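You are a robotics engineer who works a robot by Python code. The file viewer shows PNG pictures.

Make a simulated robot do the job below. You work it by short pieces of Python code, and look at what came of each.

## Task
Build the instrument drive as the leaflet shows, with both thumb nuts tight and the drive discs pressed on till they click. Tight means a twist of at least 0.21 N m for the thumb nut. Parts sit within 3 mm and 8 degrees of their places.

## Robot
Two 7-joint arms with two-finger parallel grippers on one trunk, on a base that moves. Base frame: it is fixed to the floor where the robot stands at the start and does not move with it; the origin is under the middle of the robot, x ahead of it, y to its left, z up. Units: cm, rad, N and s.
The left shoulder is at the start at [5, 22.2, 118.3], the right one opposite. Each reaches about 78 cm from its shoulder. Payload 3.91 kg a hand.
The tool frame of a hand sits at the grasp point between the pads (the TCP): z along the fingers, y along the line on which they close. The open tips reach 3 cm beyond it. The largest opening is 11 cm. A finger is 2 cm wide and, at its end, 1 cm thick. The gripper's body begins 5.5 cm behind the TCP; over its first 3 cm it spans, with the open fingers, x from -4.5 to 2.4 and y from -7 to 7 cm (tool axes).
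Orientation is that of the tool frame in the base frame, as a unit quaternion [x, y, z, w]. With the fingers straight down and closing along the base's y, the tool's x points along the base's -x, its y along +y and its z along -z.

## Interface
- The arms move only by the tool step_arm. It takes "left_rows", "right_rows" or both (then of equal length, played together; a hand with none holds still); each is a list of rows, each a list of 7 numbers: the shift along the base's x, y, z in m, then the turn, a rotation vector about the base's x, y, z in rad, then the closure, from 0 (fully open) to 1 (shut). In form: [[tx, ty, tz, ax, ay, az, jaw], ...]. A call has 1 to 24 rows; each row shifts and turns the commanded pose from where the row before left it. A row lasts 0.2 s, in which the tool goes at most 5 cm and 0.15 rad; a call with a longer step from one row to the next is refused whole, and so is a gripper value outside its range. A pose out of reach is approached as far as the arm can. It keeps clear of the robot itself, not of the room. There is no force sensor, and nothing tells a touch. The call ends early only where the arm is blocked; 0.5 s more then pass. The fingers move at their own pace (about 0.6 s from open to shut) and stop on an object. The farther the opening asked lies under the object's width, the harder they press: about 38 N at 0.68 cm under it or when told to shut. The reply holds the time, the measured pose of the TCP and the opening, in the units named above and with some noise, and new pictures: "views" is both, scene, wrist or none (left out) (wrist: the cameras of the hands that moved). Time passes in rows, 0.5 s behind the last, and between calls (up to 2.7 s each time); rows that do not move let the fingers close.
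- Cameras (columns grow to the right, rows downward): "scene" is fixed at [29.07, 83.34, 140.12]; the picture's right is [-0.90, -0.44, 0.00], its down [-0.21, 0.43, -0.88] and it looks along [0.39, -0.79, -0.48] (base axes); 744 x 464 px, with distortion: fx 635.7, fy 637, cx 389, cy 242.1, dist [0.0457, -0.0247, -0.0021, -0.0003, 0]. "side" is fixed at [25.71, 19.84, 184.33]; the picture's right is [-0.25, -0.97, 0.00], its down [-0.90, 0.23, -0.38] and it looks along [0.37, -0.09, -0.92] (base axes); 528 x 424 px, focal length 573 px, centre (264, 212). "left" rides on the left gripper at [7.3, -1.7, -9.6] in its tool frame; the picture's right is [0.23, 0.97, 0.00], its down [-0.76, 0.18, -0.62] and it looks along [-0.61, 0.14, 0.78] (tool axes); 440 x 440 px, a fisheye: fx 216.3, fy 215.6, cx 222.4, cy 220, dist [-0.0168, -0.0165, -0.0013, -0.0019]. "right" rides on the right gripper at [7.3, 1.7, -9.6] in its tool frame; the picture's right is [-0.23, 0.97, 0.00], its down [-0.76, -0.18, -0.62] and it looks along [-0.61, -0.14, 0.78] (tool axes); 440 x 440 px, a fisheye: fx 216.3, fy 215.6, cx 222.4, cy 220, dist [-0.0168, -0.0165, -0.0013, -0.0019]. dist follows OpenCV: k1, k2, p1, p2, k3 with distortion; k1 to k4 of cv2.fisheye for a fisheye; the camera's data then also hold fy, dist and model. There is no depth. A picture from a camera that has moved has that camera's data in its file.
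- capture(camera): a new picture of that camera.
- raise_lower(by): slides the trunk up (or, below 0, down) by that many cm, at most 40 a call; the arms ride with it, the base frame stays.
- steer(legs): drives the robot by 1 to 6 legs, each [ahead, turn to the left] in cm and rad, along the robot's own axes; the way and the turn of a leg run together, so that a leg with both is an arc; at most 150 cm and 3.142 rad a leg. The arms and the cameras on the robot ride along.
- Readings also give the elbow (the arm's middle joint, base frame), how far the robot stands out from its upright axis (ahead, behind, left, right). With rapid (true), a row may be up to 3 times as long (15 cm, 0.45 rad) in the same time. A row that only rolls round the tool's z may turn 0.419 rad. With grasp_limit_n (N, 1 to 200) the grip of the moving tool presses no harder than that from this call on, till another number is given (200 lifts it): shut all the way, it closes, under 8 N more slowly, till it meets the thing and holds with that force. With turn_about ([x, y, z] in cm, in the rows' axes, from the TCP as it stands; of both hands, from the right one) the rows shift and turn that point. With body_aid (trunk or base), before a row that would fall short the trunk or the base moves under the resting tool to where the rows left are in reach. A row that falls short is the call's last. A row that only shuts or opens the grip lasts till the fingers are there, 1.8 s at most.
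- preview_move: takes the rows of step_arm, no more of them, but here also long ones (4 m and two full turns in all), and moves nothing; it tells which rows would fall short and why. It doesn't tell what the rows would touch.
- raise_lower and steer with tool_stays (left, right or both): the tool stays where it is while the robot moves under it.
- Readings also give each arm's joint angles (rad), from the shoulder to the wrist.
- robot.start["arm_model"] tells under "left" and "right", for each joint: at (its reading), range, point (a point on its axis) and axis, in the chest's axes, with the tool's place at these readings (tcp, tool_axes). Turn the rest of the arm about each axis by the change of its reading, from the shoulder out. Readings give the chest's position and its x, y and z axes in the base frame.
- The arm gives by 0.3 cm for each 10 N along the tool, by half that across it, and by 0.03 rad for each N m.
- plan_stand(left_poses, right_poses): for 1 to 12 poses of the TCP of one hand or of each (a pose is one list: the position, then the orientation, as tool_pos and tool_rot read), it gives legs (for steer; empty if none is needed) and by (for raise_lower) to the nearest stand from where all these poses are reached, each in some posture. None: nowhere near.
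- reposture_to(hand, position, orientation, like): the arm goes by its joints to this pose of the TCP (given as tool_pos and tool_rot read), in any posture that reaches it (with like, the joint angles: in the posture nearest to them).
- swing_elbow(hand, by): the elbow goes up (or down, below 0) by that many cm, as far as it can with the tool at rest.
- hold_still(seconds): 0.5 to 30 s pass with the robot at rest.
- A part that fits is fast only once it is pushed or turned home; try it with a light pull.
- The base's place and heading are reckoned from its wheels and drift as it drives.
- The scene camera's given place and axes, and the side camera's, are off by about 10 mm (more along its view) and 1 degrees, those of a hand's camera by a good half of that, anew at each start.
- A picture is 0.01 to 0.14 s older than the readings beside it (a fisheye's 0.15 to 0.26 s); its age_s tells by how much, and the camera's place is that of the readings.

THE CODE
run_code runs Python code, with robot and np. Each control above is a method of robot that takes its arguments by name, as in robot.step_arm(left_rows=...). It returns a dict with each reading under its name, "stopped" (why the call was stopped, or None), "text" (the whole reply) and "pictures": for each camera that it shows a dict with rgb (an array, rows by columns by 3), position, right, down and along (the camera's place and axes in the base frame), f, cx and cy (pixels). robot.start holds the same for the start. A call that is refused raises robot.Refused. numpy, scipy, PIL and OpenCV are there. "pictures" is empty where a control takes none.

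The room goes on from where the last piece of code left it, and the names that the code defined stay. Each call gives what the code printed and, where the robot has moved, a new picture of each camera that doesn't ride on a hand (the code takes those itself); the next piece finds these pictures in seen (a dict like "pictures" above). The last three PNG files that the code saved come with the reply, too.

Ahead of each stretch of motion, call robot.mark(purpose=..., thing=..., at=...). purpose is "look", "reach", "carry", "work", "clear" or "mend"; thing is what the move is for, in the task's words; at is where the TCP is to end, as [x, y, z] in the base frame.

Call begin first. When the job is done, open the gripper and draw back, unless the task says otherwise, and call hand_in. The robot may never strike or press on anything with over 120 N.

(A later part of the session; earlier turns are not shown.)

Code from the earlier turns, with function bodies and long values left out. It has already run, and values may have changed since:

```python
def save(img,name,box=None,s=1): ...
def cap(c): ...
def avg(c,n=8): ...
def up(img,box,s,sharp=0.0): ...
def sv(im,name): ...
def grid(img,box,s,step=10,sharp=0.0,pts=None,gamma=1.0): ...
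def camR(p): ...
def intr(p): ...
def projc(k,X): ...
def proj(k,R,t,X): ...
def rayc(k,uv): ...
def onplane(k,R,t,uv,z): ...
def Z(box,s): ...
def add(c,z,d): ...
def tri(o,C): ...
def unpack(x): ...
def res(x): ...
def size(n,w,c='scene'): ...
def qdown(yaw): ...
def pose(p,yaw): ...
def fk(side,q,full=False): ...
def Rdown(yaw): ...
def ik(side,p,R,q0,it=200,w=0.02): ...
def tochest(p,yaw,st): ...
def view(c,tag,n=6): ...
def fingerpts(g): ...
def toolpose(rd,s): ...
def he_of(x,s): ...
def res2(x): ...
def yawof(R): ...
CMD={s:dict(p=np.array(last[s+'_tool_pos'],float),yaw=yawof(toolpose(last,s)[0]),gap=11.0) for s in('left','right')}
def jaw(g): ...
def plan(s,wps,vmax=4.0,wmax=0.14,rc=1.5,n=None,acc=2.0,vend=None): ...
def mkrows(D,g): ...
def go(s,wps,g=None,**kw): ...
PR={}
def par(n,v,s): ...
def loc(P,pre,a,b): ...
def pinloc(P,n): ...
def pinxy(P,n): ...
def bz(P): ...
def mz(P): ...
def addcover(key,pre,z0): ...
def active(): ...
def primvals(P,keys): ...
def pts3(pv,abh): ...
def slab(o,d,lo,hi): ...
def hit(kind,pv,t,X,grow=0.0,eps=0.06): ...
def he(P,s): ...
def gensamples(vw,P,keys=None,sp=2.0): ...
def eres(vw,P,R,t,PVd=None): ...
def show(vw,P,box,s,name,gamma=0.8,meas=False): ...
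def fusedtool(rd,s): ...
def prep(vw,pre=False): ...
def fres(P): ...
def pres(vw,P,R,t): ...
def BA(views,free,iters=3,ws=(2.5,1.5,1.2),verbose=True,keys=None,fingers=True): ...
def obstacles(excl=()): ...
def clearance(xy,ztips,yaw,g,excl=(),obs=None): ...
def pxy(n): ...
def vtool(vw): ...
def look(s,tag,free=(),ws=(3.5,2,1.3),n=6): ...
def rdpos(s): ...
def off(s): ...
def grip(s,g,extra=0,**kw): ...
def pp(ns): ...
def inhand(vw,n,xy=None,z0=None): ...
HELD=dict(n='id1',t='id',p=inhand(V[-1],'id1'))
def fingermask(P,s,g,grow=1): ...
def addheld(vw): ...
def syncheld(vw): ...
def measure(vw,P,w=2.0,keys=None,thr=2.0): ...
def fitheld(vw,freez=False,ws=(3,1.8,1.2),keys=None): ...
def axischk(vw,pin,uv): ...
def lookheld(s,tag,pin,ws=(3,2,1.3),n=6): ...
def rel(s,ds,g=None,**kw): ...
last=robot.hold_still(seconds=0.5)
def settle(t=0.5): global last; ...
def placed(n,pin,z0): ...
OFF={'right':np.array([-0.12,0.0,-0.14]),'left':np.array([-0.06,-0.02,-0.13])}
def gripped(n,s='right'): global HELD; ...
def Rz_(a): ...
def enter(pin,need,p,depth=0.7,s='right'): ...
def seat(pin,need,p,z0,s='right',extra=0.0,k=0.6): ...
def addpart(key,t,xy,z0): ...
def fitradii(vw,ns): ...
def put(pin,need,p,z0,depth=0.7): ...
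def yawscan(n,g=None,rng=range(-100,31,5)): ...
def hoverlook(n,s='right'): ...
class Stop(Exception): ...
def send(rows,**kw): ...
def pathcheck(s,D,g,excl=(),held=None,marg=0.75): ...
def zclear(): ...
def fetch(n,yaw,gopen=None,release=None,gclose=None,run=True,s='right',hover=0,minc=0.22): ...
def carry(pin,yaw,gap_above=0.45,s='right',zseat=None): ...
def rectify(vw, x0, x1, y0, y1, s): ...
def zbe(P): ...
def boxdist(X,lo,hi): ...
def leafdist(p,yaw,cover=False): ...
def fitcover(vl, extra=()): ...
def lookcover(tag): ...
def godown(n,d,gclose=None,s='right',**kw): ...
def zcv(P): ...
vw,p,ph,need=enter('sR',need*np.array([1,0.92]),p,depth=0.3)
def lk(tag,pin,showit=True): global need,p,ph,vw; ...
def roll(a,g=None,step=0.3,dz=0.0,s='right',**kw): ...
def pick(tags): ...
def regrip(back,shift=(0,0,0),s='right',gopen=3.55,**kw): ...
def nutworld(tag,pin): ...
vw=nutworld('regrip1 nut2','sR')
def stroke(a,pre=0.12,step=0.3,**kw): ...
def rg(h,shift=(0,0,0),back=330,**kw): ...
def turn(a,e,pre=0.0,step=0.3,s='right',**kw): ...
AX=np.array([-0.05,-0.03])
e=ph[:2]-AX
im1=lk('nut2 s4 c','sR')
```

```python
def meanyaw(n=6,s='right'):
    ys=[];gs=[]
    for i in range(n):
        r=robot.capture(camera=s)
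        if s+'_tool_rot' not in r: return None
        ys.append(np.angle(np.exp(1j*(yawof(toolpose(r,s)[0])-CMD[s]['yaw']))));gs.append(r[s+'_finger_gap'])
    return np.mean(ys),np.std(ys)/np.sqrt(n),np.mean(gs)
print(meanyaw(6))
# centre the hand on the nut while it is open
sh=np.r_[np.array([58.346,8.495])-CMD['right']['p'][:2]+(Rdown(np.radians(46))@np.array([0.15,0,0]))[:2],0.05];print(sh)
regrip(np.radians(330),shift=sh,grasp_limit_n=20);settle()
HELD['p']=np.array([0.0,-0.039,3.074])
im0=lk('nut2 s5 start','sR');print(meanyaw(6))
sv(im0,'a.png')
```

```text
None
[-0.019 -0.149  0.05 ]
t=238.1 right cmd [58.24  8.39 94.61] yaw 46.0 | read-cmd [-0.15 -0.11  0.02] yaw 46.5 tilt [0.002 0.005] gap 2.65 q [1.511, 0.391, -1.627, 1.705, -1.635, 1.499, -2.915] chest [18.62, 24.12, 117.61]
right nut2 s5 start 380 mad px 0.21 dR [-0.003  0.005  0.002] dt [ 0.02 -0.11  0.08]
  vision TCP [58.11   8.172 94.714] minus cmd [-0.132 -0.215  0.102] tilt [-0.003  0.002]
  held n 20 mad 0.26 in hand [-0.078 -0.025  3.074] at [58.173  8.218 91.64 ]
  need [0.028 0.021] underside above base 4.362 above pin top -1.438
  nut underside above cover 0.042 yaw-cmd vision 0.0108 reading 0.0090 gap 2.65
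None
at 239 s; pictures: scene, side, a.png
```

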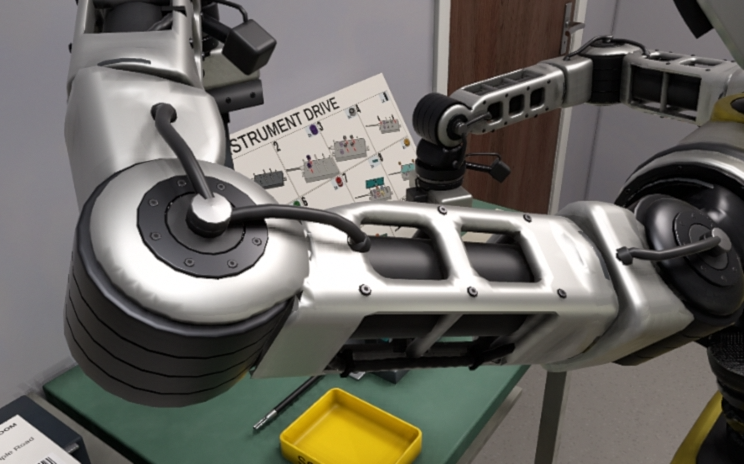

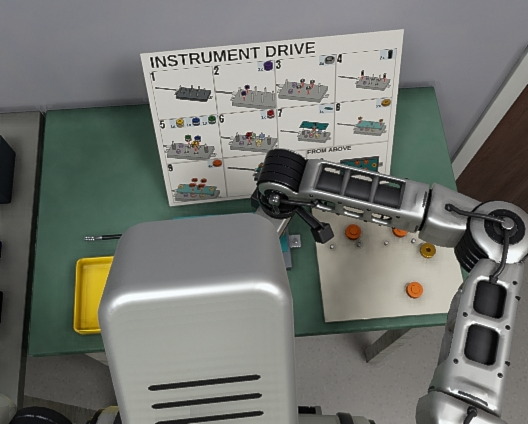

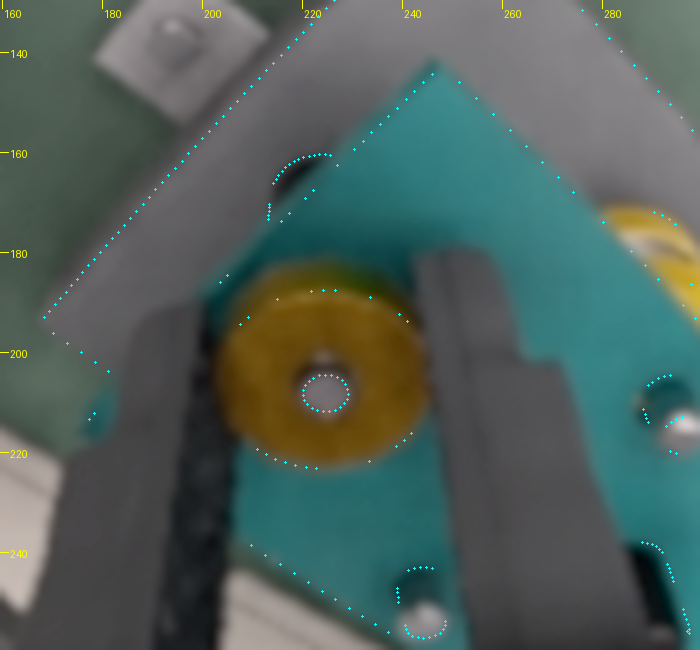

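```python
HELD['p']=ph.copy();e=ph[:2]-AX
turn(np.radians(70),e,pre=0.08,step=0.25);settle()
im1=lk('nut2 s5 a','sR');sv(im1,'a.png')
```

```text
t=240.2 right cmd [58.23  8.42 94.53] yaw -24.0 | read-cmd [-0.27 -0.1   0.06] yaw -23.4 tilt [ 0.004 -0.001] gap 2.65 q [1.485, 0.389, -1.593, 1.703, -1.66, 1.527, -1.693] chest [18.62, 24.1, 117.61]
right nut2 s5 a 708 mad px 0.30 dR [-0.001  0.001  0.001] dt [0.1  0.   0.12]
  vision TCP [58.057  8.323 94.709] minus cmd [-0.173 -0.095  0.177] tilt [ 0.003 -0.001]
  held n 28 mad 0.30 in hand [-0.083 -0.017  3.074] at [58.137  8.27  91.635]
  need [ 0.064 -0.031] underside above base 4.357 above pin top -1.443
  nut underside above cover 0.037 yaw-cmd vision 0.0111 reading 0.0100 gap 2.65
at 241 s; pictures: scene, side, a.png
```

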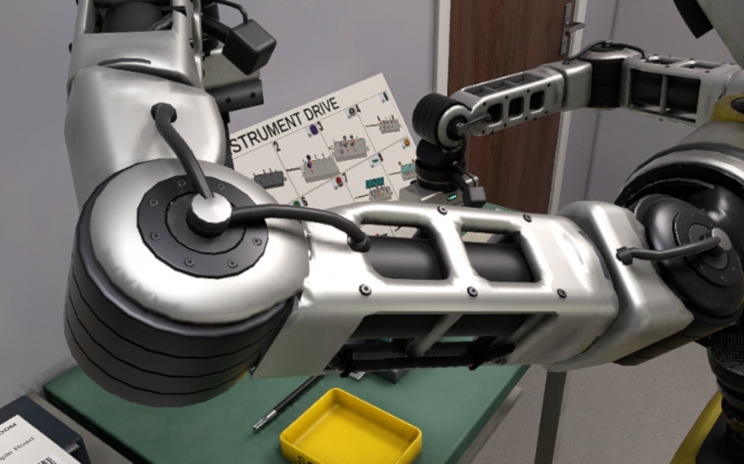

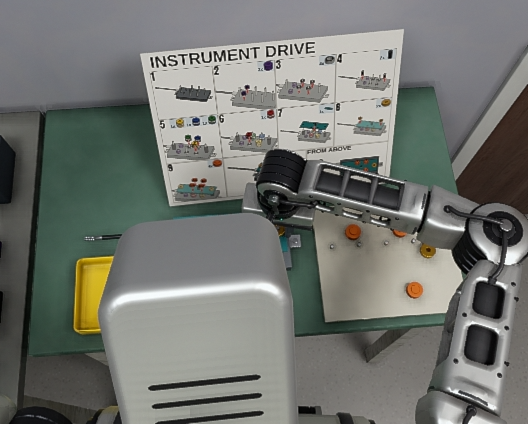

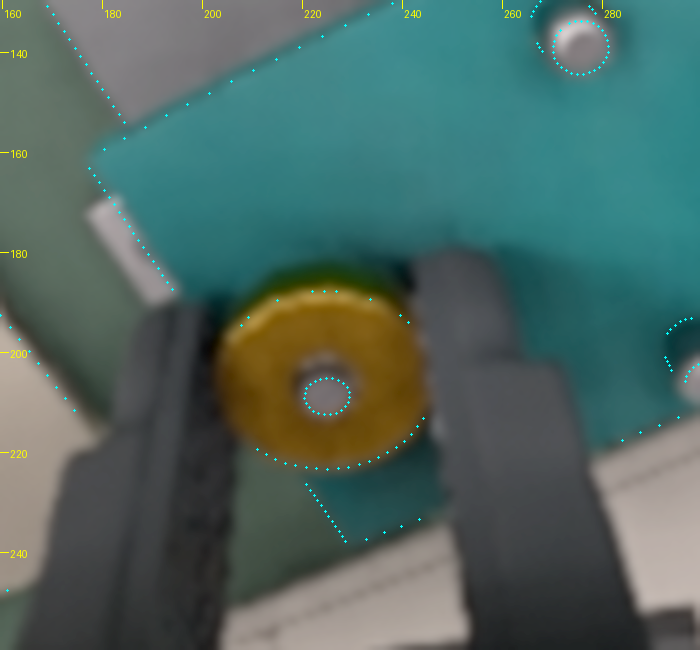

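```python
turn(np.radians(70),e,step=0.25);settle()
im1=lk('nut2 s5 b','sR');sv(im1,'a.png')
```

```text
t=242.3 right cmd [58.26  8.44 94.53] yaw -94.0 | read-cmd [-0.25 -0.07  0.04] yaw -92.9 tilt [-0.    -0.003] gap 2.68 q [1.452, 0.386, -1.553, 1.7, -1.686, 1.56, -0.483] chest [18.62, 24.12, 117.61]
right nut2 s5 b 361 mad px 0.38 dR [0.001 0.001 0.003] dt [0.17 0.03 0.12]
  vision TCP [58.178  8.396 94.691] minus cmd [-0.077 -0.044  0.159] tilt [-0.001 -0.002]
  held n 29 mad 0.70 in hand [-0.118 -0.093  3.074] at [58.076  8.277 91.617]
  need [ 0.124 -0.038] underside above base 4.338 above pin top -1.462
  nut underside above cover 0.019 yaw-cmd vision 0.0188 reading 0.0161 gap 2.66
at 243 s; pictures: scene, side, a.png
```

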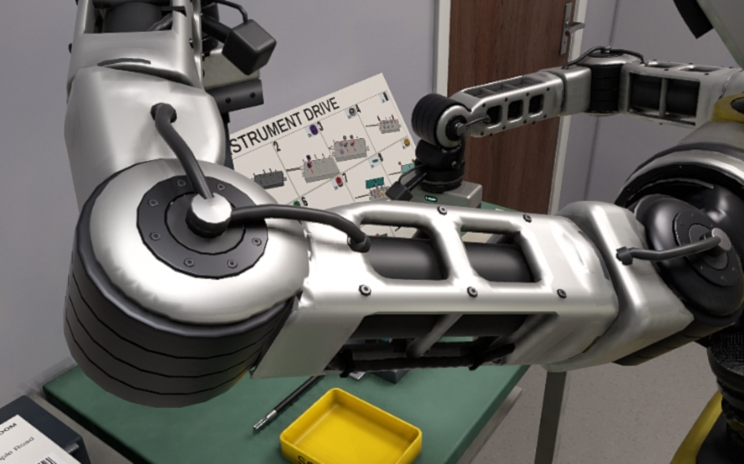

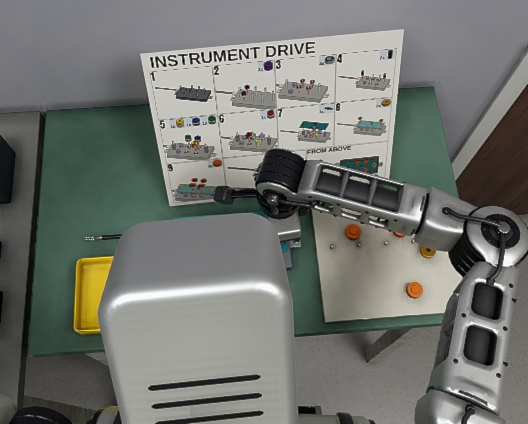

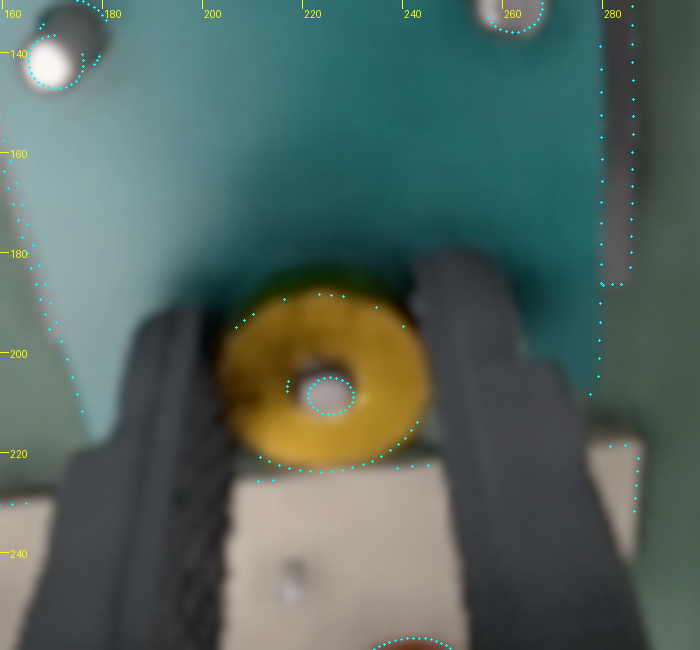

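```python
turn(np.radians(15),e,step=0.14,grasp_limit_n=25);g1=last['right_finger_gap'];settle()
im1=lk('nut2 s5 c','sR');sv(im1,'a.png');print(g1)
```

```text
t=243.5 right cmd [58.26  8.44 94.53] yaw -109.0 | read-cmd [-0.07 -0.25  0.29] yaw -107.8 tilt [ 0.001 -0.002] gap 2.69 q [1.443, 0.387, -1.543, 1.702, -1.693, 1.566, -0.225] chest [18.64, 24.11, 117.61]
right nut2 s5 c 325 mad px 0.34 dR [-0.     0.001  0.001] dt [ 0.    0.15 -0.11]
  vision TCP [58.182  8.343 94.712] minus cmd [-0.08  -0.096  0.18 ] tilt [-0.    -0.002]
  held n 22 mad 0.25 in hand [-0.004 -0.035  3.074] at [58.147  8.344 91.638]
  need [ 0.054 -0.104] underside above base 4.360 above pin top -1.440
  nut underside above cover 0.040 yaw-cmd vision 0.0214 reading 0.0206 gap 2.68
2.69
at 244 s; pictures: scene, side, a.png
```

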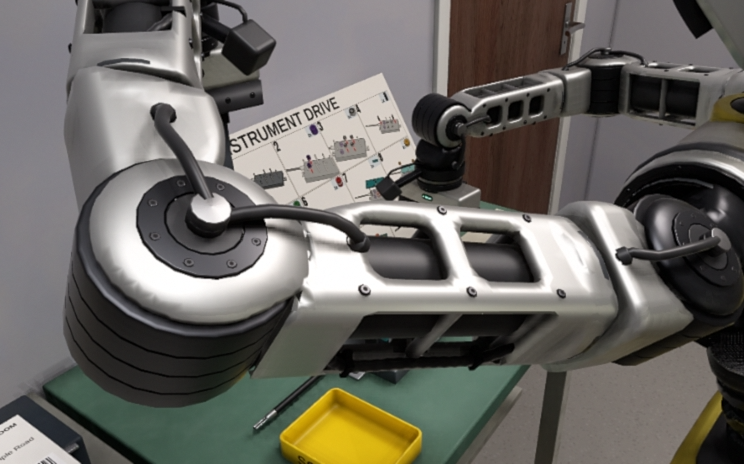

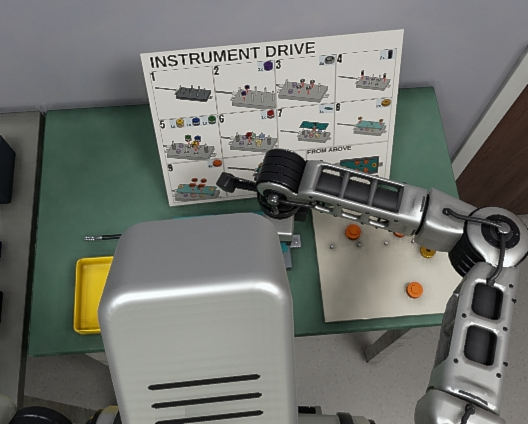

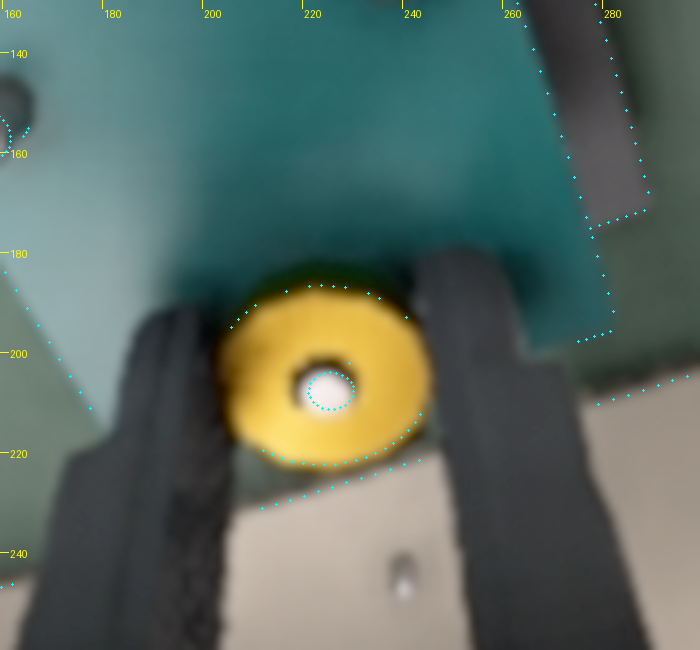

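```python
y_before=yawof(vtool(vw)[0]);vwb=vw
placed('nut2','sR',zcv)
robot.mark(purpose="clear",thing="thumb nut",at=[58.2,8.3,99.0])
grip('right',3.55);settle()
vw=look('right','nut2 open')
y_after=yawof(vtool(vw)[0]);print('spring back %.4f rad = %.2f N m'%(y_before-y_after,(y_before-y_after)/0.03),'reading',np.angle(np.exp(1j*(yawof(toolpose(last,'right')[0])-CMD['right']['yaw']))))
sv(show(vw,PR,(160,130,300,260),5,None,gamma=0.7),'a.png')
print(yawscan('nut1',3.55))
```

```text
t=244.5 right cmd [58.26  8.44 94.53] yaw -109.0 | read-cmd [-0.1  -0.26  0.28] yaw -108.6 tilt [ 0.001 -0.002] gap 3.59 q [1.443, 0.387, -1.543, 1.702, -1.693, 1.566, -0.213] chest [18.62, 24.12, 117.61]
right nut2 open 356 mad px 0.34 dR [0.    0.002 0.003] dt [ 0.    0.15 -0.11]
  vision TCP [58.185  8.34  94.708] minus cmd [-0.078 -0.099  0.176] tips-cmd xy [-0.08  -0.102] tilt [-0.001 -0.002] yaw -108.36
spring back 0.0102 rad = 0.34 N m reading 0.00782283306686904
nut1 -100:1.1 -95:0.9 -90:0.6 -85:0.4 -80:0.2 -75:0.1 -70:0.1 -65:0.2 -60:0.2 -55:0.2 -50:0.2 -45:0.2 -40:0.1 -35:0.1 -30:0.1 -25:0.3 -20:0.6 -15:0.8 -10:1.0 -5:0.8 0:0.6 5:0.3 10:0.2 15:0.2 20:0.2 25:0.3 30:0.3
None
at 245 s; pictures: scene, side, a.png
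```

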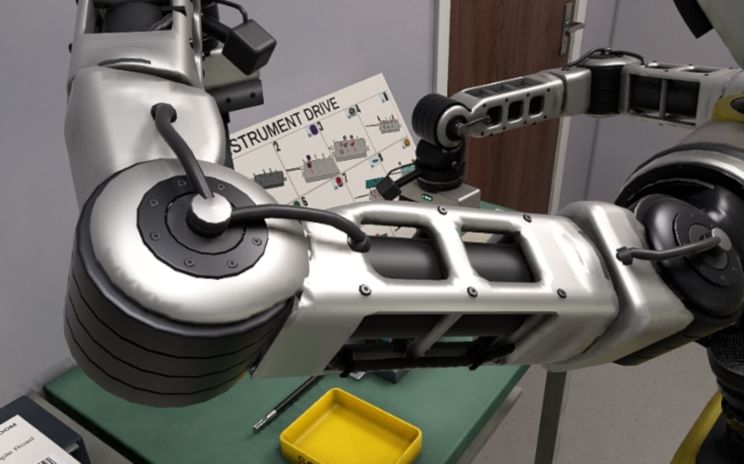

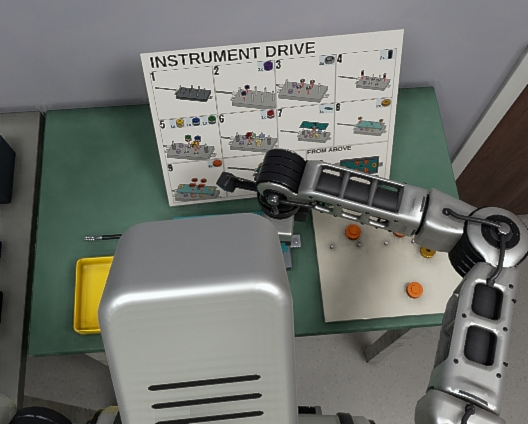

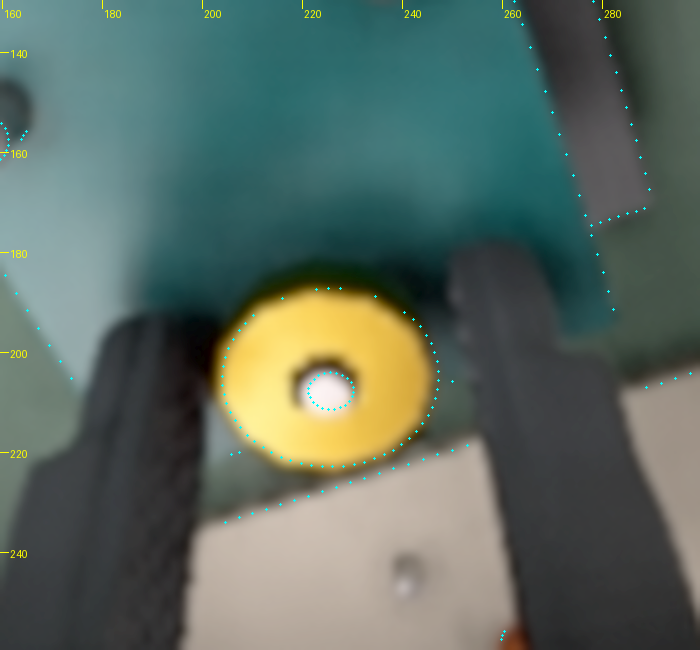

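```python
OFF['right']=np.array([-0.1,-0.08,0.14])
D=fetch('nut1',np.radians(-10),gopen=3.55,hover=1.9,run=False)
print(np.round(D,2))
```

```text
rows 17 exit (0.32, 'Pnut2', array([58.16,  8.36, 94.67, -1.9 ,  3.55])) entry (5.22, 'Qcoverknob', array([58.16,  8.36, 95.27, -1.9 ,  3.55]))
[[ 0.    0.    1.2   0.  ]
 [-0.11 -0.34  2.5   0.02]
 [-0.64 -2.03  0.48  0.13]
 [-0.64 -2.03 -0.19  0.13]
 [-0.64 -2.03 -0.19  0.13]
 [-0.64 -2.03 -0.19  0.13]
 [-0.64 -2.03 -0.19  0.13]
 [-0.64 -2.03 -0.19  0.13]
 [-0.64 -2.03 -0.19  0.13]
 [-0.64 -2.03 -0.19  0.13]
 [-0.64 -2.03 -0.19  0.13]
 [-0.64 -2.03 -0.19  0.13]
 [-0.64 -2.03 -0.19  0.13]
 [-0.64 -2.03 -0.21  0.13]
 [-0.5  -1.58 -2.03  0.1 ]
 [-0.   -0.   -2.57  0.  ]
 [ 0.    0.   -1.2   0.  ]]
at 245 s; pictures: none, as the robot has not moved
```

```python
fetch('nut1',np.radians(-10),gopen=3.55,hover=1.9)
vw,d=hoverlook('nut1');sv(show(vw,PR,(130,110,330,290),4,None,gamma=0.8),'a.png')
```

```text
rows 17 exit (0.32, 'Pnut2', array([58.16,  8.36, 94.67, -1.9 ,  3.55])) entry (5.22, 'Qcoverknob', array([58.16,  8.36, 95.27, -1.9 ,  3.55]))
t=248.9 right cmd [ 49.94 -17.89  90.77] yaw -10.0 | read-cmd [-0.18 -0.19  0.3 ] yaw -9.5 tilt [-0.002  0.   ] gap 3.59 q [1.332, 1.148, -1.559, 1.831, -1.717, 1.401, -2.559] chest [18.47, 23.97, 118.58]
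right pre nut1 425 mad px 0.31 dR [ 0.001  0.001 -0.003] dt [-0.04 -0.02 -0.1 ]
  vision TCP [ 49.728 -18.085  91.005] minus cmd [-0.213 -0.196  0.236] tips-cmd xy [-0.22  -0.194] tilt [-0.003  0.001] yaw -9.69
  to go [ 0.104  0.145 -1.996]
at 249 s; pictures: scene, side, a.png
```

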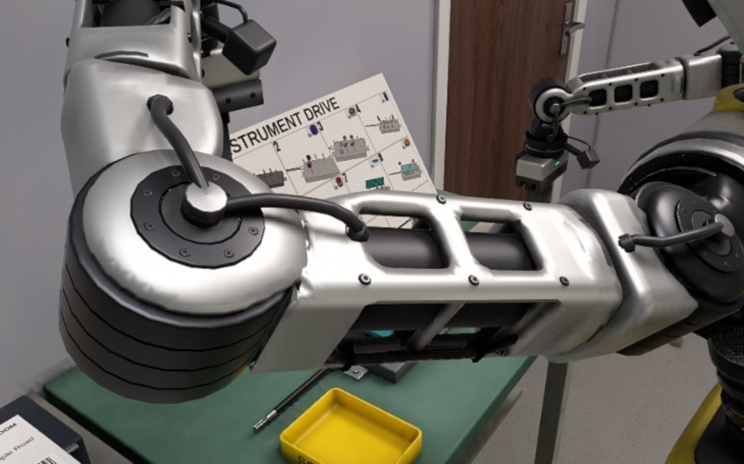

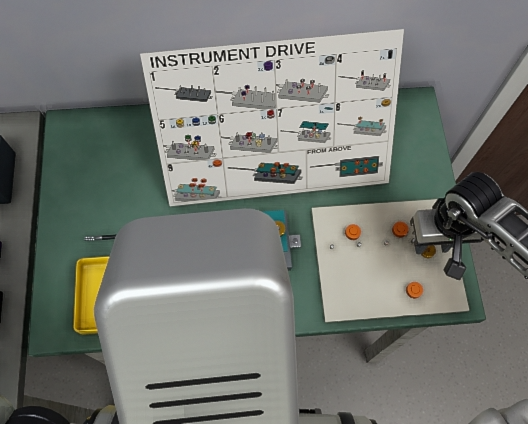

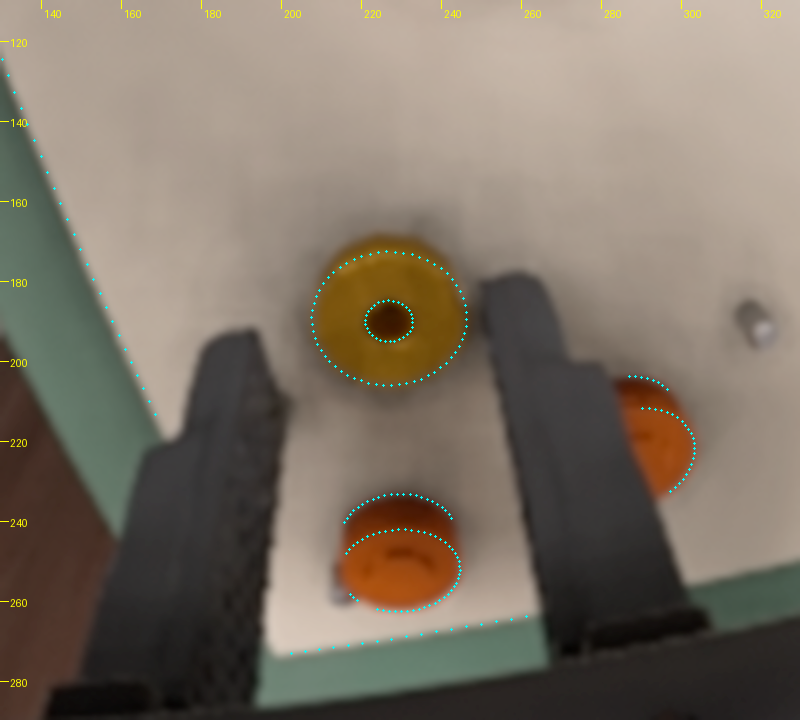

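```python
godown('nut1',d+Rdown(CMD['right']['yaw'])@np.array([0.05,0,0]),gclose=1.9,grasp_limit_n=25)
vw=gripped('nut1');sv(show(vw,PR,(160,130,300,260),5,None,gamma=0.7),'a.png');print(last['right_finger_gap'],HELD)
```

```text
t=251.1 right cmd [ 50.   -17.71  88.77] yaw -10.0 | read-cmd [-0.04 -0.11  0.2 ] yaw -9.1 tilt [-0.004  0.   ] gap 2.69 q [1.293, 1.129, -1.573, 1.81, -1.747, 1.358, -2.559] chest [18.49, 23.97, 118.56]
right grip nut1 316 mad px 0.32 dR [ 0.002  0.    -0.002] dt [-0.05 -0.04 -0.01]
  vision TCP minus cmd [-0.123 -0.167  0.181] tilt [-0.004  0.002] map in hand [ 0.03  -0.077  3.056]
  held n 57 mad 0.19 in hand [-0.014 -0.039  3.056] at [ 49.873 -17.908  85.897]
2.69 {'n': 'nut1', 't': 'nu', 'p': array([-0.014, -0.039,  3.056])}
at 252 s; pictures: scene, side, a.png
```

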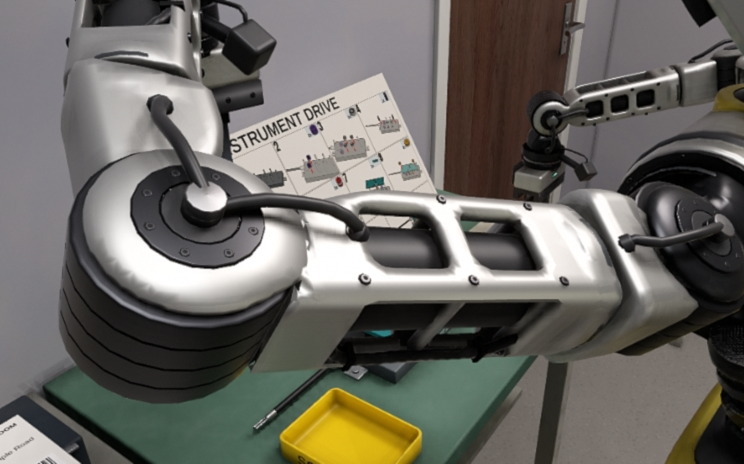

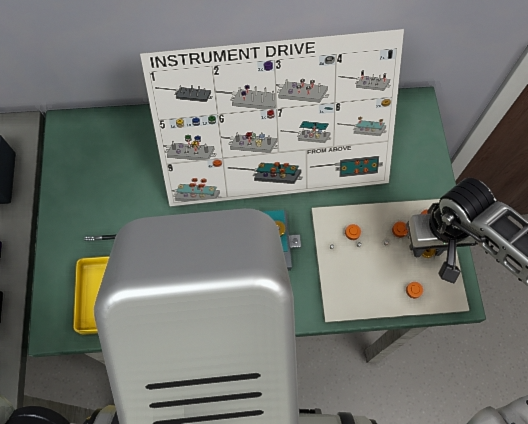

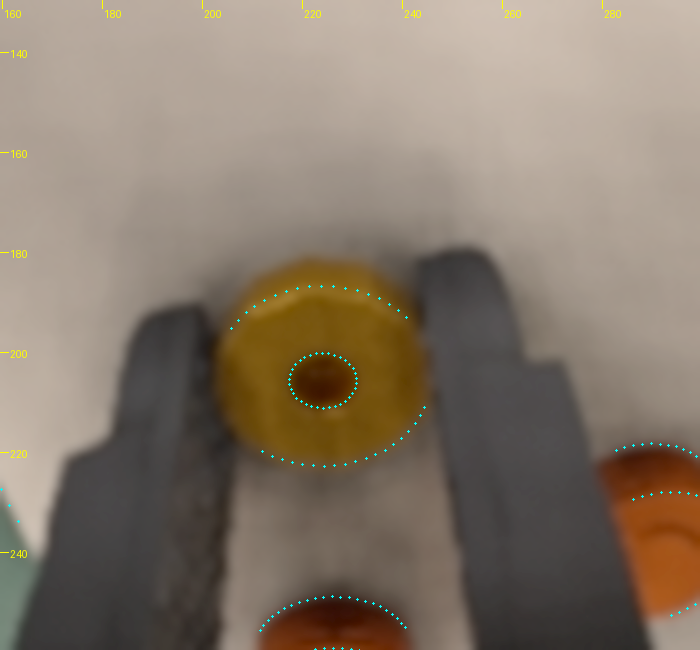

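```python
am=robot.start['arm_model']['right']
try: print([j['range'] for j in am['joints']])
except Exception as ex: print(am)
hp=Rdown(np.radians(48))@HELD['p'];tg=np.r_[pinxy(PR,'sL'),bz(PR)+5.8+0.45]-hp-OFF['right'];p0=CMD['right']['p']
rows=mkrows([(0,0,10,0),np.r_[tg-p0-[0,0,10],np.radians(58)],(0,0,-1.7,0)]+[(0,0,0,-np.radians(110))]*3,1.9)
r=robot.preview_move(right_rows=rows);print(r['text'])
```

```text
{'at': [1.73695, 0.75485, -1.24529, 1.96419, -1.27549, 1.92231, -1.85912], 'range': [[-1.15192, 2.96706], [-0.40143, 2.56563], [-2.56563, 2.56563], [0.03491, 2.51327], [-2.86234, 2.86234], [-2.00713, 2.00713], [-3.00197, 3.00197]], 'point': [[5.0, -15.78, 0.0], [5.0, -22.22, 0.0], [11.41, -28.34, 1.08], [27.55, -41.23, 4.43], [31.79, -33.68, 8.15], [37.02, -16.05, 14.89], [37.02, -16.05, 9.39]], 'axis': [[0.0, -1.0, 0.0], [0.1654, 0.0, -0.9862], [0.7183, -0.6852, 0.1205], [-0.3728, -0.2329, 0.8982], [0.2671, 0.9001, 0.3442], [-0.9587, 0.2845, 0.0], [0.0, -0.0001, -1.0]], 'slides': [False, False, False, False, False, False, False], 'tcp': [37.02, -16.05, -4.11], 'tool_axes': [[-1.0, 0.0002, 0.0], [0.0002, 1.0, -0.0001], [0.0, -0.0001, -1.0]]}
every row is in reach
at 252 s; pictures: scene, side
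```

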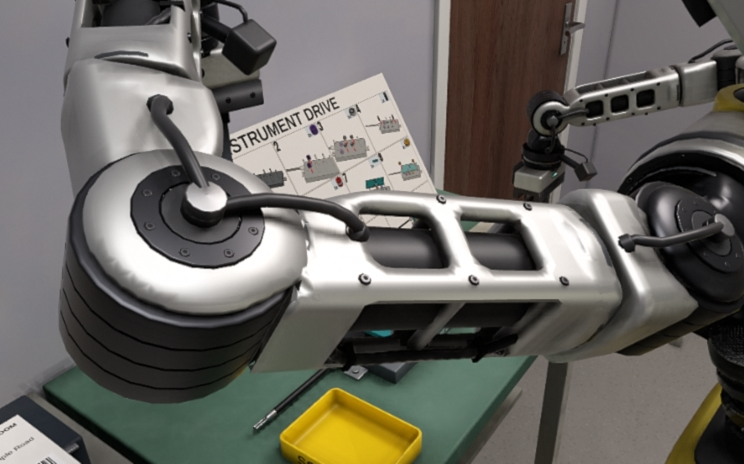

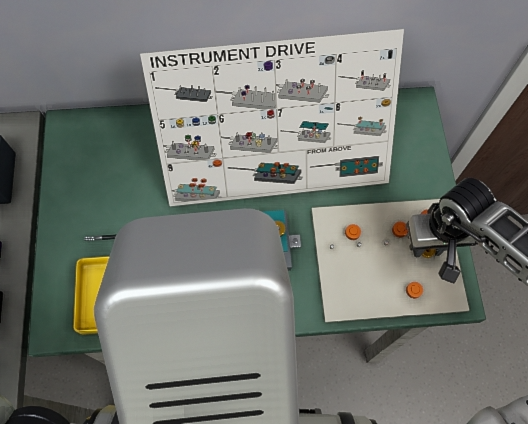

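```python
vw,p,ph,need=carry('sL',np.radians(48),zseat=zcv(PR))
sv(show(vw,PR,(140,110,320,270),5,None,gamma=0.7),'a.png')
```

```text
rows 17 (0.98, 'peg2', array([ 49.9 , -17.79,  88.91,  -0.17,   2.45]))
t=255.5 right cmd [60.87 24.58 96.44] yaw 48.0 | read-cmd [-0.18  0.06  0.19] yaw 48.8 tilt [0.002 0.001] gap 2.69 q [1.499, -0.136, -1.569, 1.288, -1.646, 1.559, -2.845] chest [18.46, 24.14, 118.07]
right hov nut1 294 mad px 0.35 dR [ 0.002  0.001 -0.   ] dt [-0.05 -0.11  0.01]
  vision TCP [60.626 24.537 96.634] minus cmd [-0.24  -0.046  0.189] tilt [0.001 0.003]
  held n 50 mad 0.23 in hand [-0.02  -0.028  3.056] at [60.664 24.543 93.578]
  need [ 0.14  -0.055] underside above base 6.299 above pin top 0.499
at 256 s; pictures: scene, side, a.png
```

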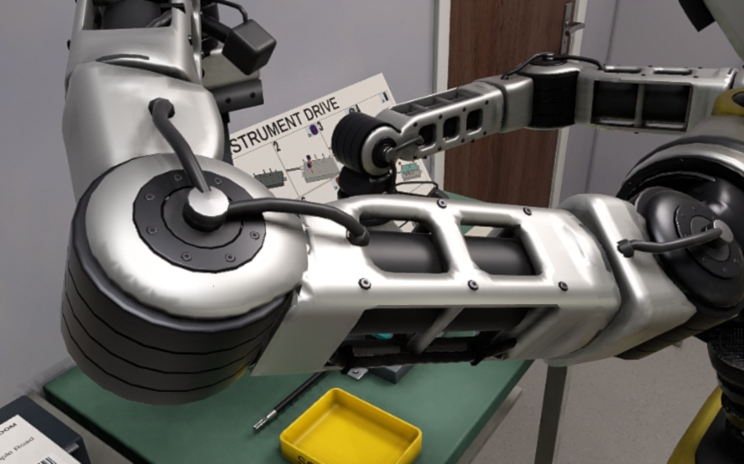

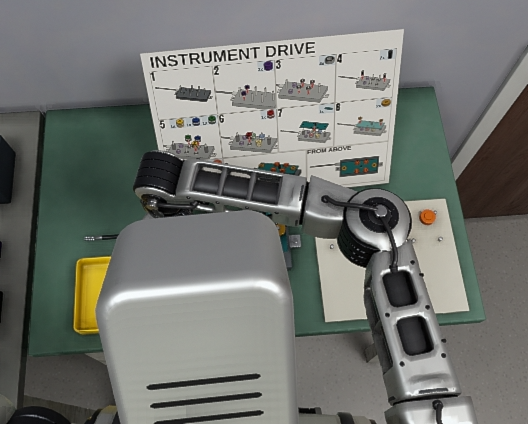

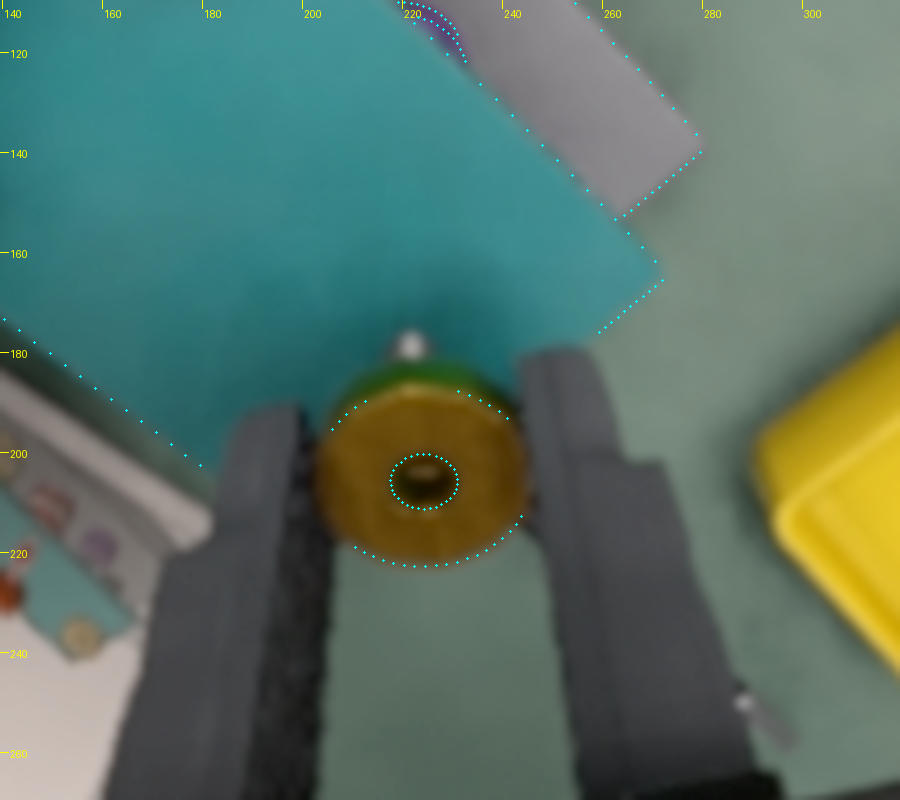

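```python
vw,p,ph,need=enter('sL',need,p,depth=0.85)
print('underside above cover',p[2]-zcv(PR))
sv(show(vw,PR,(140,110,320,270),5,None,gamma=0.7),'a.png')
```

```text
t=257.3 right cmd [61.01 24.53 95.1 ] yaw 48.0 | read-cmd [-0.38 -0.11  0.11] yaw 48.8 tilt [0.002 0.001] gap 2.69 q [1.477, -0.136, -1.588, 1.276, -1.662, 1.536, -2.855] chest [18.46, 24.14, 118.07]
right in nut1 291 mad px 0.41 dR [ 0.004 -0.001  0.001] dt [ 0.13 -0.01  0.05]
  vision TCP [60.76  24.412 95.283] minus cmd [-0.247 -0.116  0.187] tilt [0.002 0.005]
  held n 42 mad 0.22 in hand [-0.02  -0.027  3.056] at [60.801 24.424 92.227]
  need [0.004 0.064] underside above base 4.948 above pin top -0.852
  went down 1.351 of 1.349
underside above cover 0.6286664345459485
at 258 s; pictures: scene, side, a.png
```

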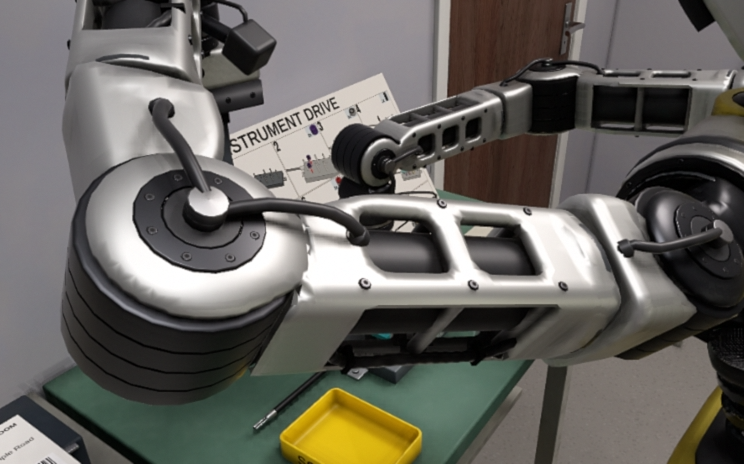

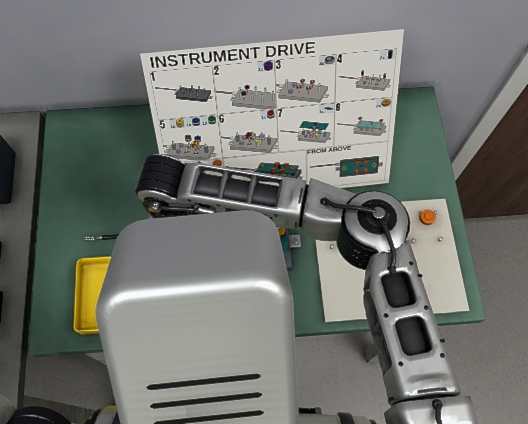

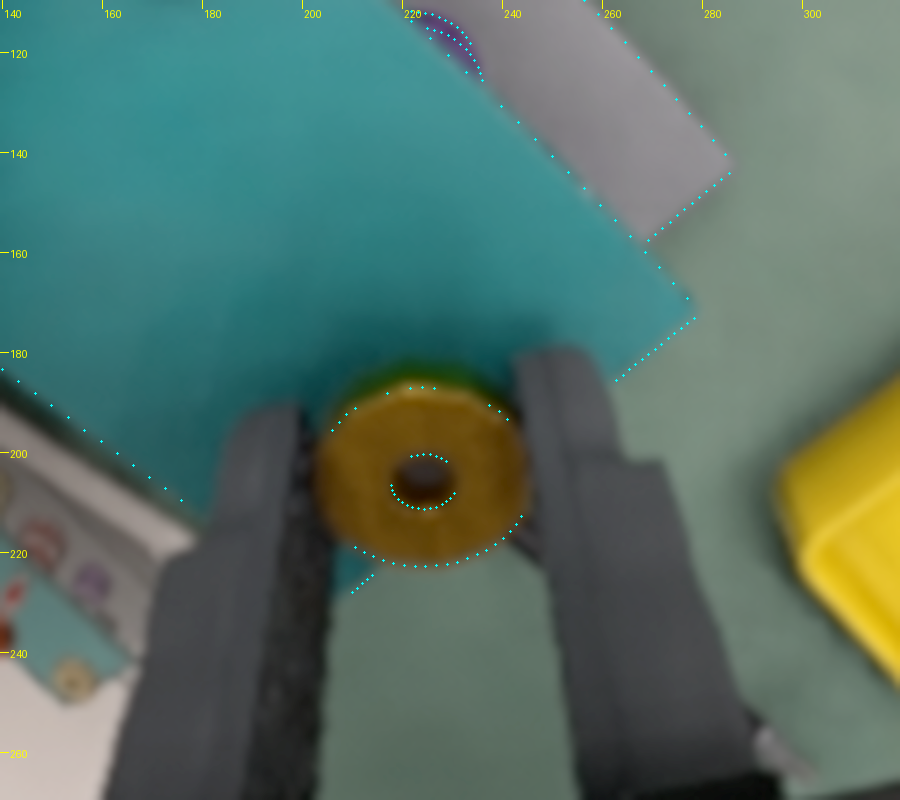

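```python
HELD['p']=ph.copy();e=ph[:2]-AX
def stroke2(a,e,pre=(),step=0.3,s='right',dz=0.0,**kw):
    a=abs(a);n=int(np.ceil((a-0.28)/step));an=[0.14]+[(a-0.28)/n]*n+[0.14];y=CMD[s]['yaw'];D=[np.r_[d,0] for d in pre[:-1]]
    for i,k in enumerate(an):
        d=-(Rdown(y-k)-Rdown(y))@np.r_[e[:2],0];d[2]=-dz*k/a
        if i==0 and len(pre): d=d+np.array(pre[-1])
        D.append(np.r_[d,-k]);y-=k
    assert len(D)<=24,len(D)
    return send({s:mkrows(D,CMD[s]['gap'])},**kw)
robot.mark(purpose="work",thing="thumb nut",at=[60.8,24.5,94.7])
stroke2(np.radians(330),e,pre=[(0,0.03,-0.27),(0,0,-0.14),(0,0,0)],dz=0.05);settle()
im1=lk('nut1 s1','sL');sv(im1,'a.png')
```

```text
t=262.8 right cmd [60.99 24.57 94.64] yaw -282.0 | read-cmd [-0.22 -0.08  0.43] yaw 78.7 tilt [0.003 0.005] gap 2.69 q [1.237, -0.162, -1.311, 1.276, -1.984, 1.754, 2.843] chest [18.47, 24.1, 118.44]
right nut1 s1 271 mad px 0.31 dR [0.001 0.001 0.004] dt [-0.07 -0.09 -0.04]
  vision TCP [60.7   24.388 95.027] minus cmd [-0.294 -0.178  0.391] tilt [0.001 0.007]
  held n 32 mad 0.28 in hand [-0.022 -0.015  3.056] at [60.722 24.43  91.97 ]
  need [0.083 0.058] underside above base 4.692 above pin top -1.108
  nut underside above cover 0.372 yaw-cmd vision 0.0147 reading 0.0112 gap 2.69
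at 263 s; pictures: scene, side, a.png
```

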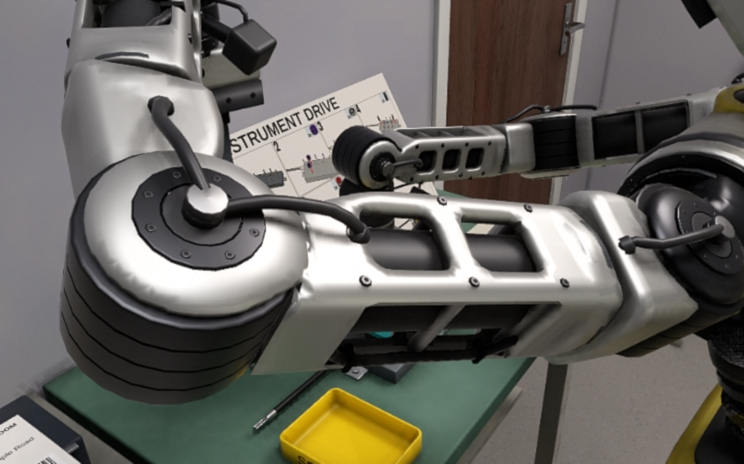

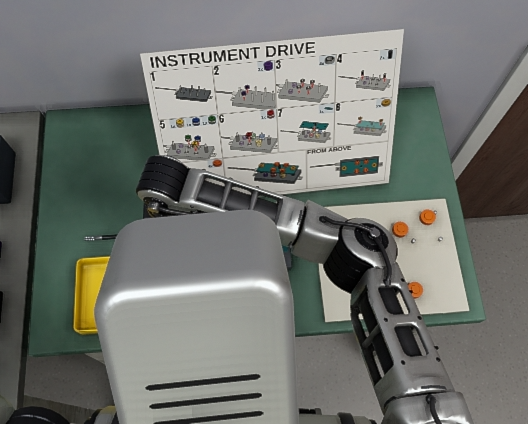

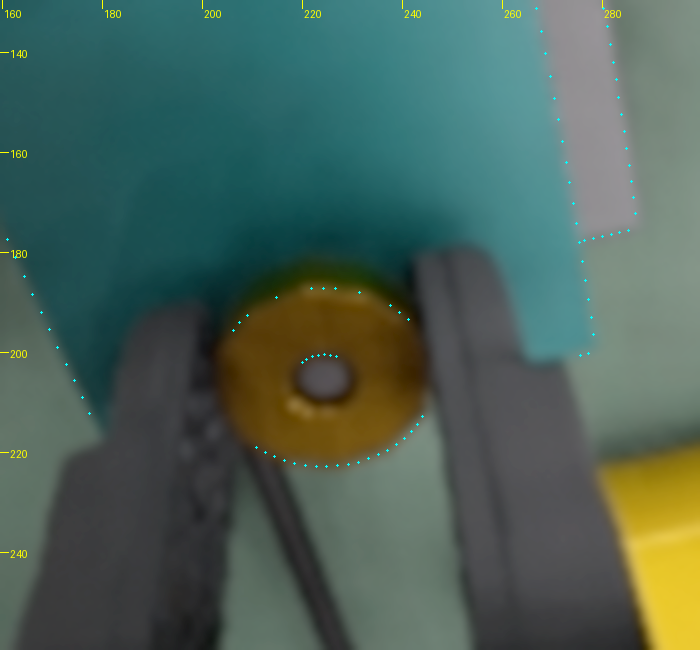

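```python
regrip(np.radians(330),shift=(0.02,0.0,0.2),grasp_limit_n=20);settle()
im0=lk('nut1 s2 start','sL');HELD['p']=ph.copy();e=ph[:2]-AX;print(e)
if np.linalg.norm(e)<0.35:
    stroke2(np.radians(330),e,pre=[(0,0,-0.14)],dz=0.04);settle()
    im1=lk('nut1 s2','sL');sv(np.hstack([im0,im1]),'a.png')
```

```text
t=268.1 right cmd [61.01 24.57 94.84] yaw 48.0 | read-cmd [-0.21  0.12  0.29] yaw 48.8 tilt [ 0.003 -0.001] gap 2.68 q [1.478, -0.141, -1.599, 1.269, -1.655, 1.529, -2.857] chest [18.53, 24.0, 118.29]
right nut1 s2 start 283 mad px 0.40 dR [0.003 0.002 0.002] dt [ 0.   -0.14 -0.04]
  vision TCP [60.805 24.547 95.088] minus cmd [-0.209 -0.019  0.253] tilt [0.    0.002]
  held n 28 mad 0.20 in hand [ 0.149 -0.022  3.056] at [60.725 24.425 92.032]
  need [0.08  0.063] underside above base 4.753 above pin top -1.047
  nut underside above cover 0.434 yaw-cmd vision 0.0152 reading 0.0135 gap 2.68
[0.199 0.008]
t=273.2 right cmd [60.92 24.62 94.66] yaw -282.0 | read-cmd [-0.17  0.02  0.32] yaw 78.7 tilt [ 0.001 -0.004] gap 2.68 q [1.243, -0.171, -1.316, 1.264, -1.981, 1.758, 2.847] chest [18.5, 24.01, 118.39]
right nut1 s2 271 mad px 0.31 dR [0.    0.002 0.001] dt [-0.03 -0.11 -0.01]
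  vision TCP [60.718 24.532 94.969] minus cmd [-0.206 -0.085  0.313] tilt [-0.001 -0.004]
  held n 27 mad 0.23 in hand [ 0.14  -0.014  3.056] at [60.703 24.379 91.913]
  need [0.102 0.108] underside above base 4.635 above pin top -1.165
  nut underside above cover 0.315 yaw-cmd vision 0.0153 reading 0.0140 gap 2.68
at 274 s; pictures: scene, side, a.png
```

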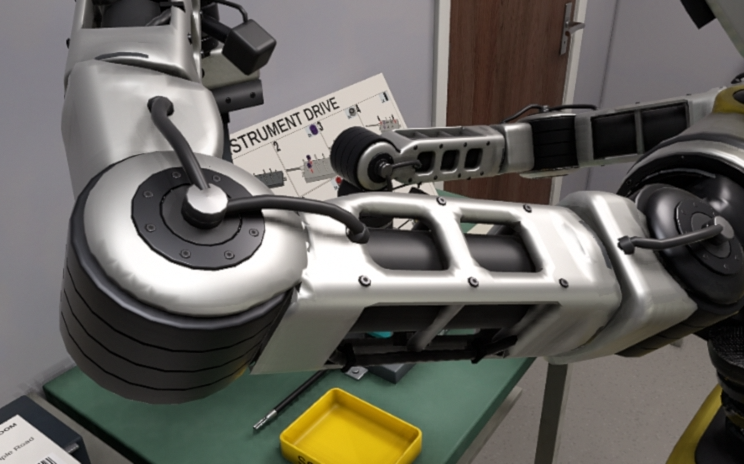

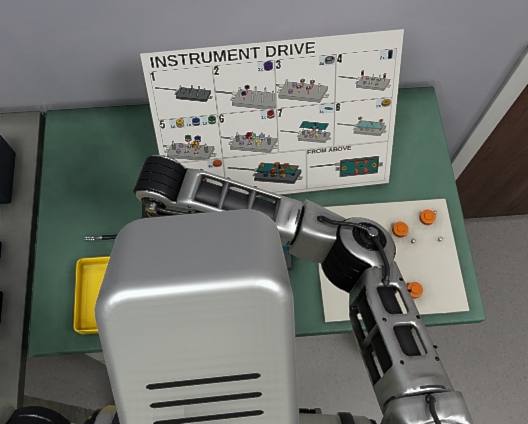

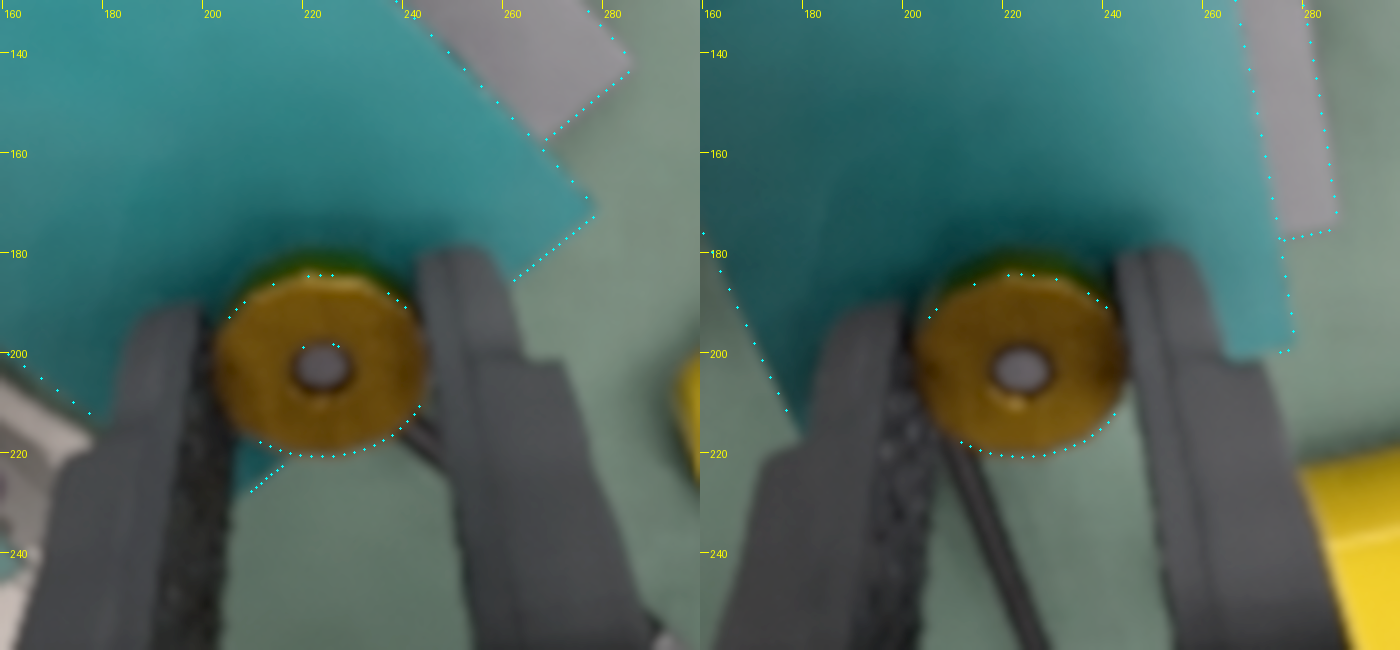

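```python
HELD['p']=np.array([0.0,-0.025,3.07])
sh=np.r_[np.array([60.95,24.49])-CMD['right']['p'][:2],0.03]
regrip(np.radians(330),shift=sh);settle()
im0=lk('nut1 s3 start','sL');HELD['p']=ph.copy();e=ph[:2]-AX;print(e)
if np.linalg.norm(e)<0.35:
    stroke2(np.radians(330),e,pre=[(0,0,-0.12)],dz=0.04);settle()
    im1=lk('nut1 s3','sL');sv(np.hstack([im0,im1]),'a.png')
```

```text
t=278.5 right cmd [60.95 24.49 94.69] yaw 48.0 | read-cmd [-0.24 -0.13  0.17] yaw 49.2 tilt [ 0.001 -0.002] gap 2.68 q [1.477, -0.14, -1.602, 1.272, -1.656, 1.527, -2.859] chest [18.51, 24.12, 118.14]
right nut1 s3 start 296 mad px 0.41 dR [ 0.004  0.002 -0.002] dt [0.03 0.07 0.09]
  vision TCP [60.735 24.43  94.953] minus cmd [-0.215 -0.06   0.267] tilt [-0.001  0.002]
  held n 31 mad 0.19 in hand [ 0.017 -0.025  3.07 ] at [60.741 24.407 91.883]
  need [0.063 0.081] underside above base 4.605 above pin top -1.195
  nut underside above cover 0.285 yaw-cmd vision 0.0186 reading 0.0206 gap 2.7
[0.067 0.005]
t=283.7 right cmd [60.92 24.51 94.53] yaw -282.0 | read-cmd [-0.16 -0.02  0.3 ] yaw 79.1 tilt [-0.002 -0.001] gap 2.7 q [1.244, -0.164, -1.321, 1.269, -1.974, 1.751, 2.841] chest [18.56, 24.06, 118.29]
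right nut1 s3 281 mad px 0.29 dR [0.002 0.001 0.001] dt [-0.05 -0.09  0.03]
  vision TCP [60.706 24.401 94.857] minus cmd [-0.214 -0.107  0.331] tilt [-0.002  0.   ]
  held n 30 mad 0.25 in hand [ 0.004 -0.012  3.07 ] at [60.71  24.396 91.787]
  need [0.095 0.092] underside above base 4.508 above pin top -1.292
  nut underside above cover 0.189 yaw-cmd vision 0.0207 reading 0.0197 gap 2.7
at 284 s; pictures: scene, side, a.png
```

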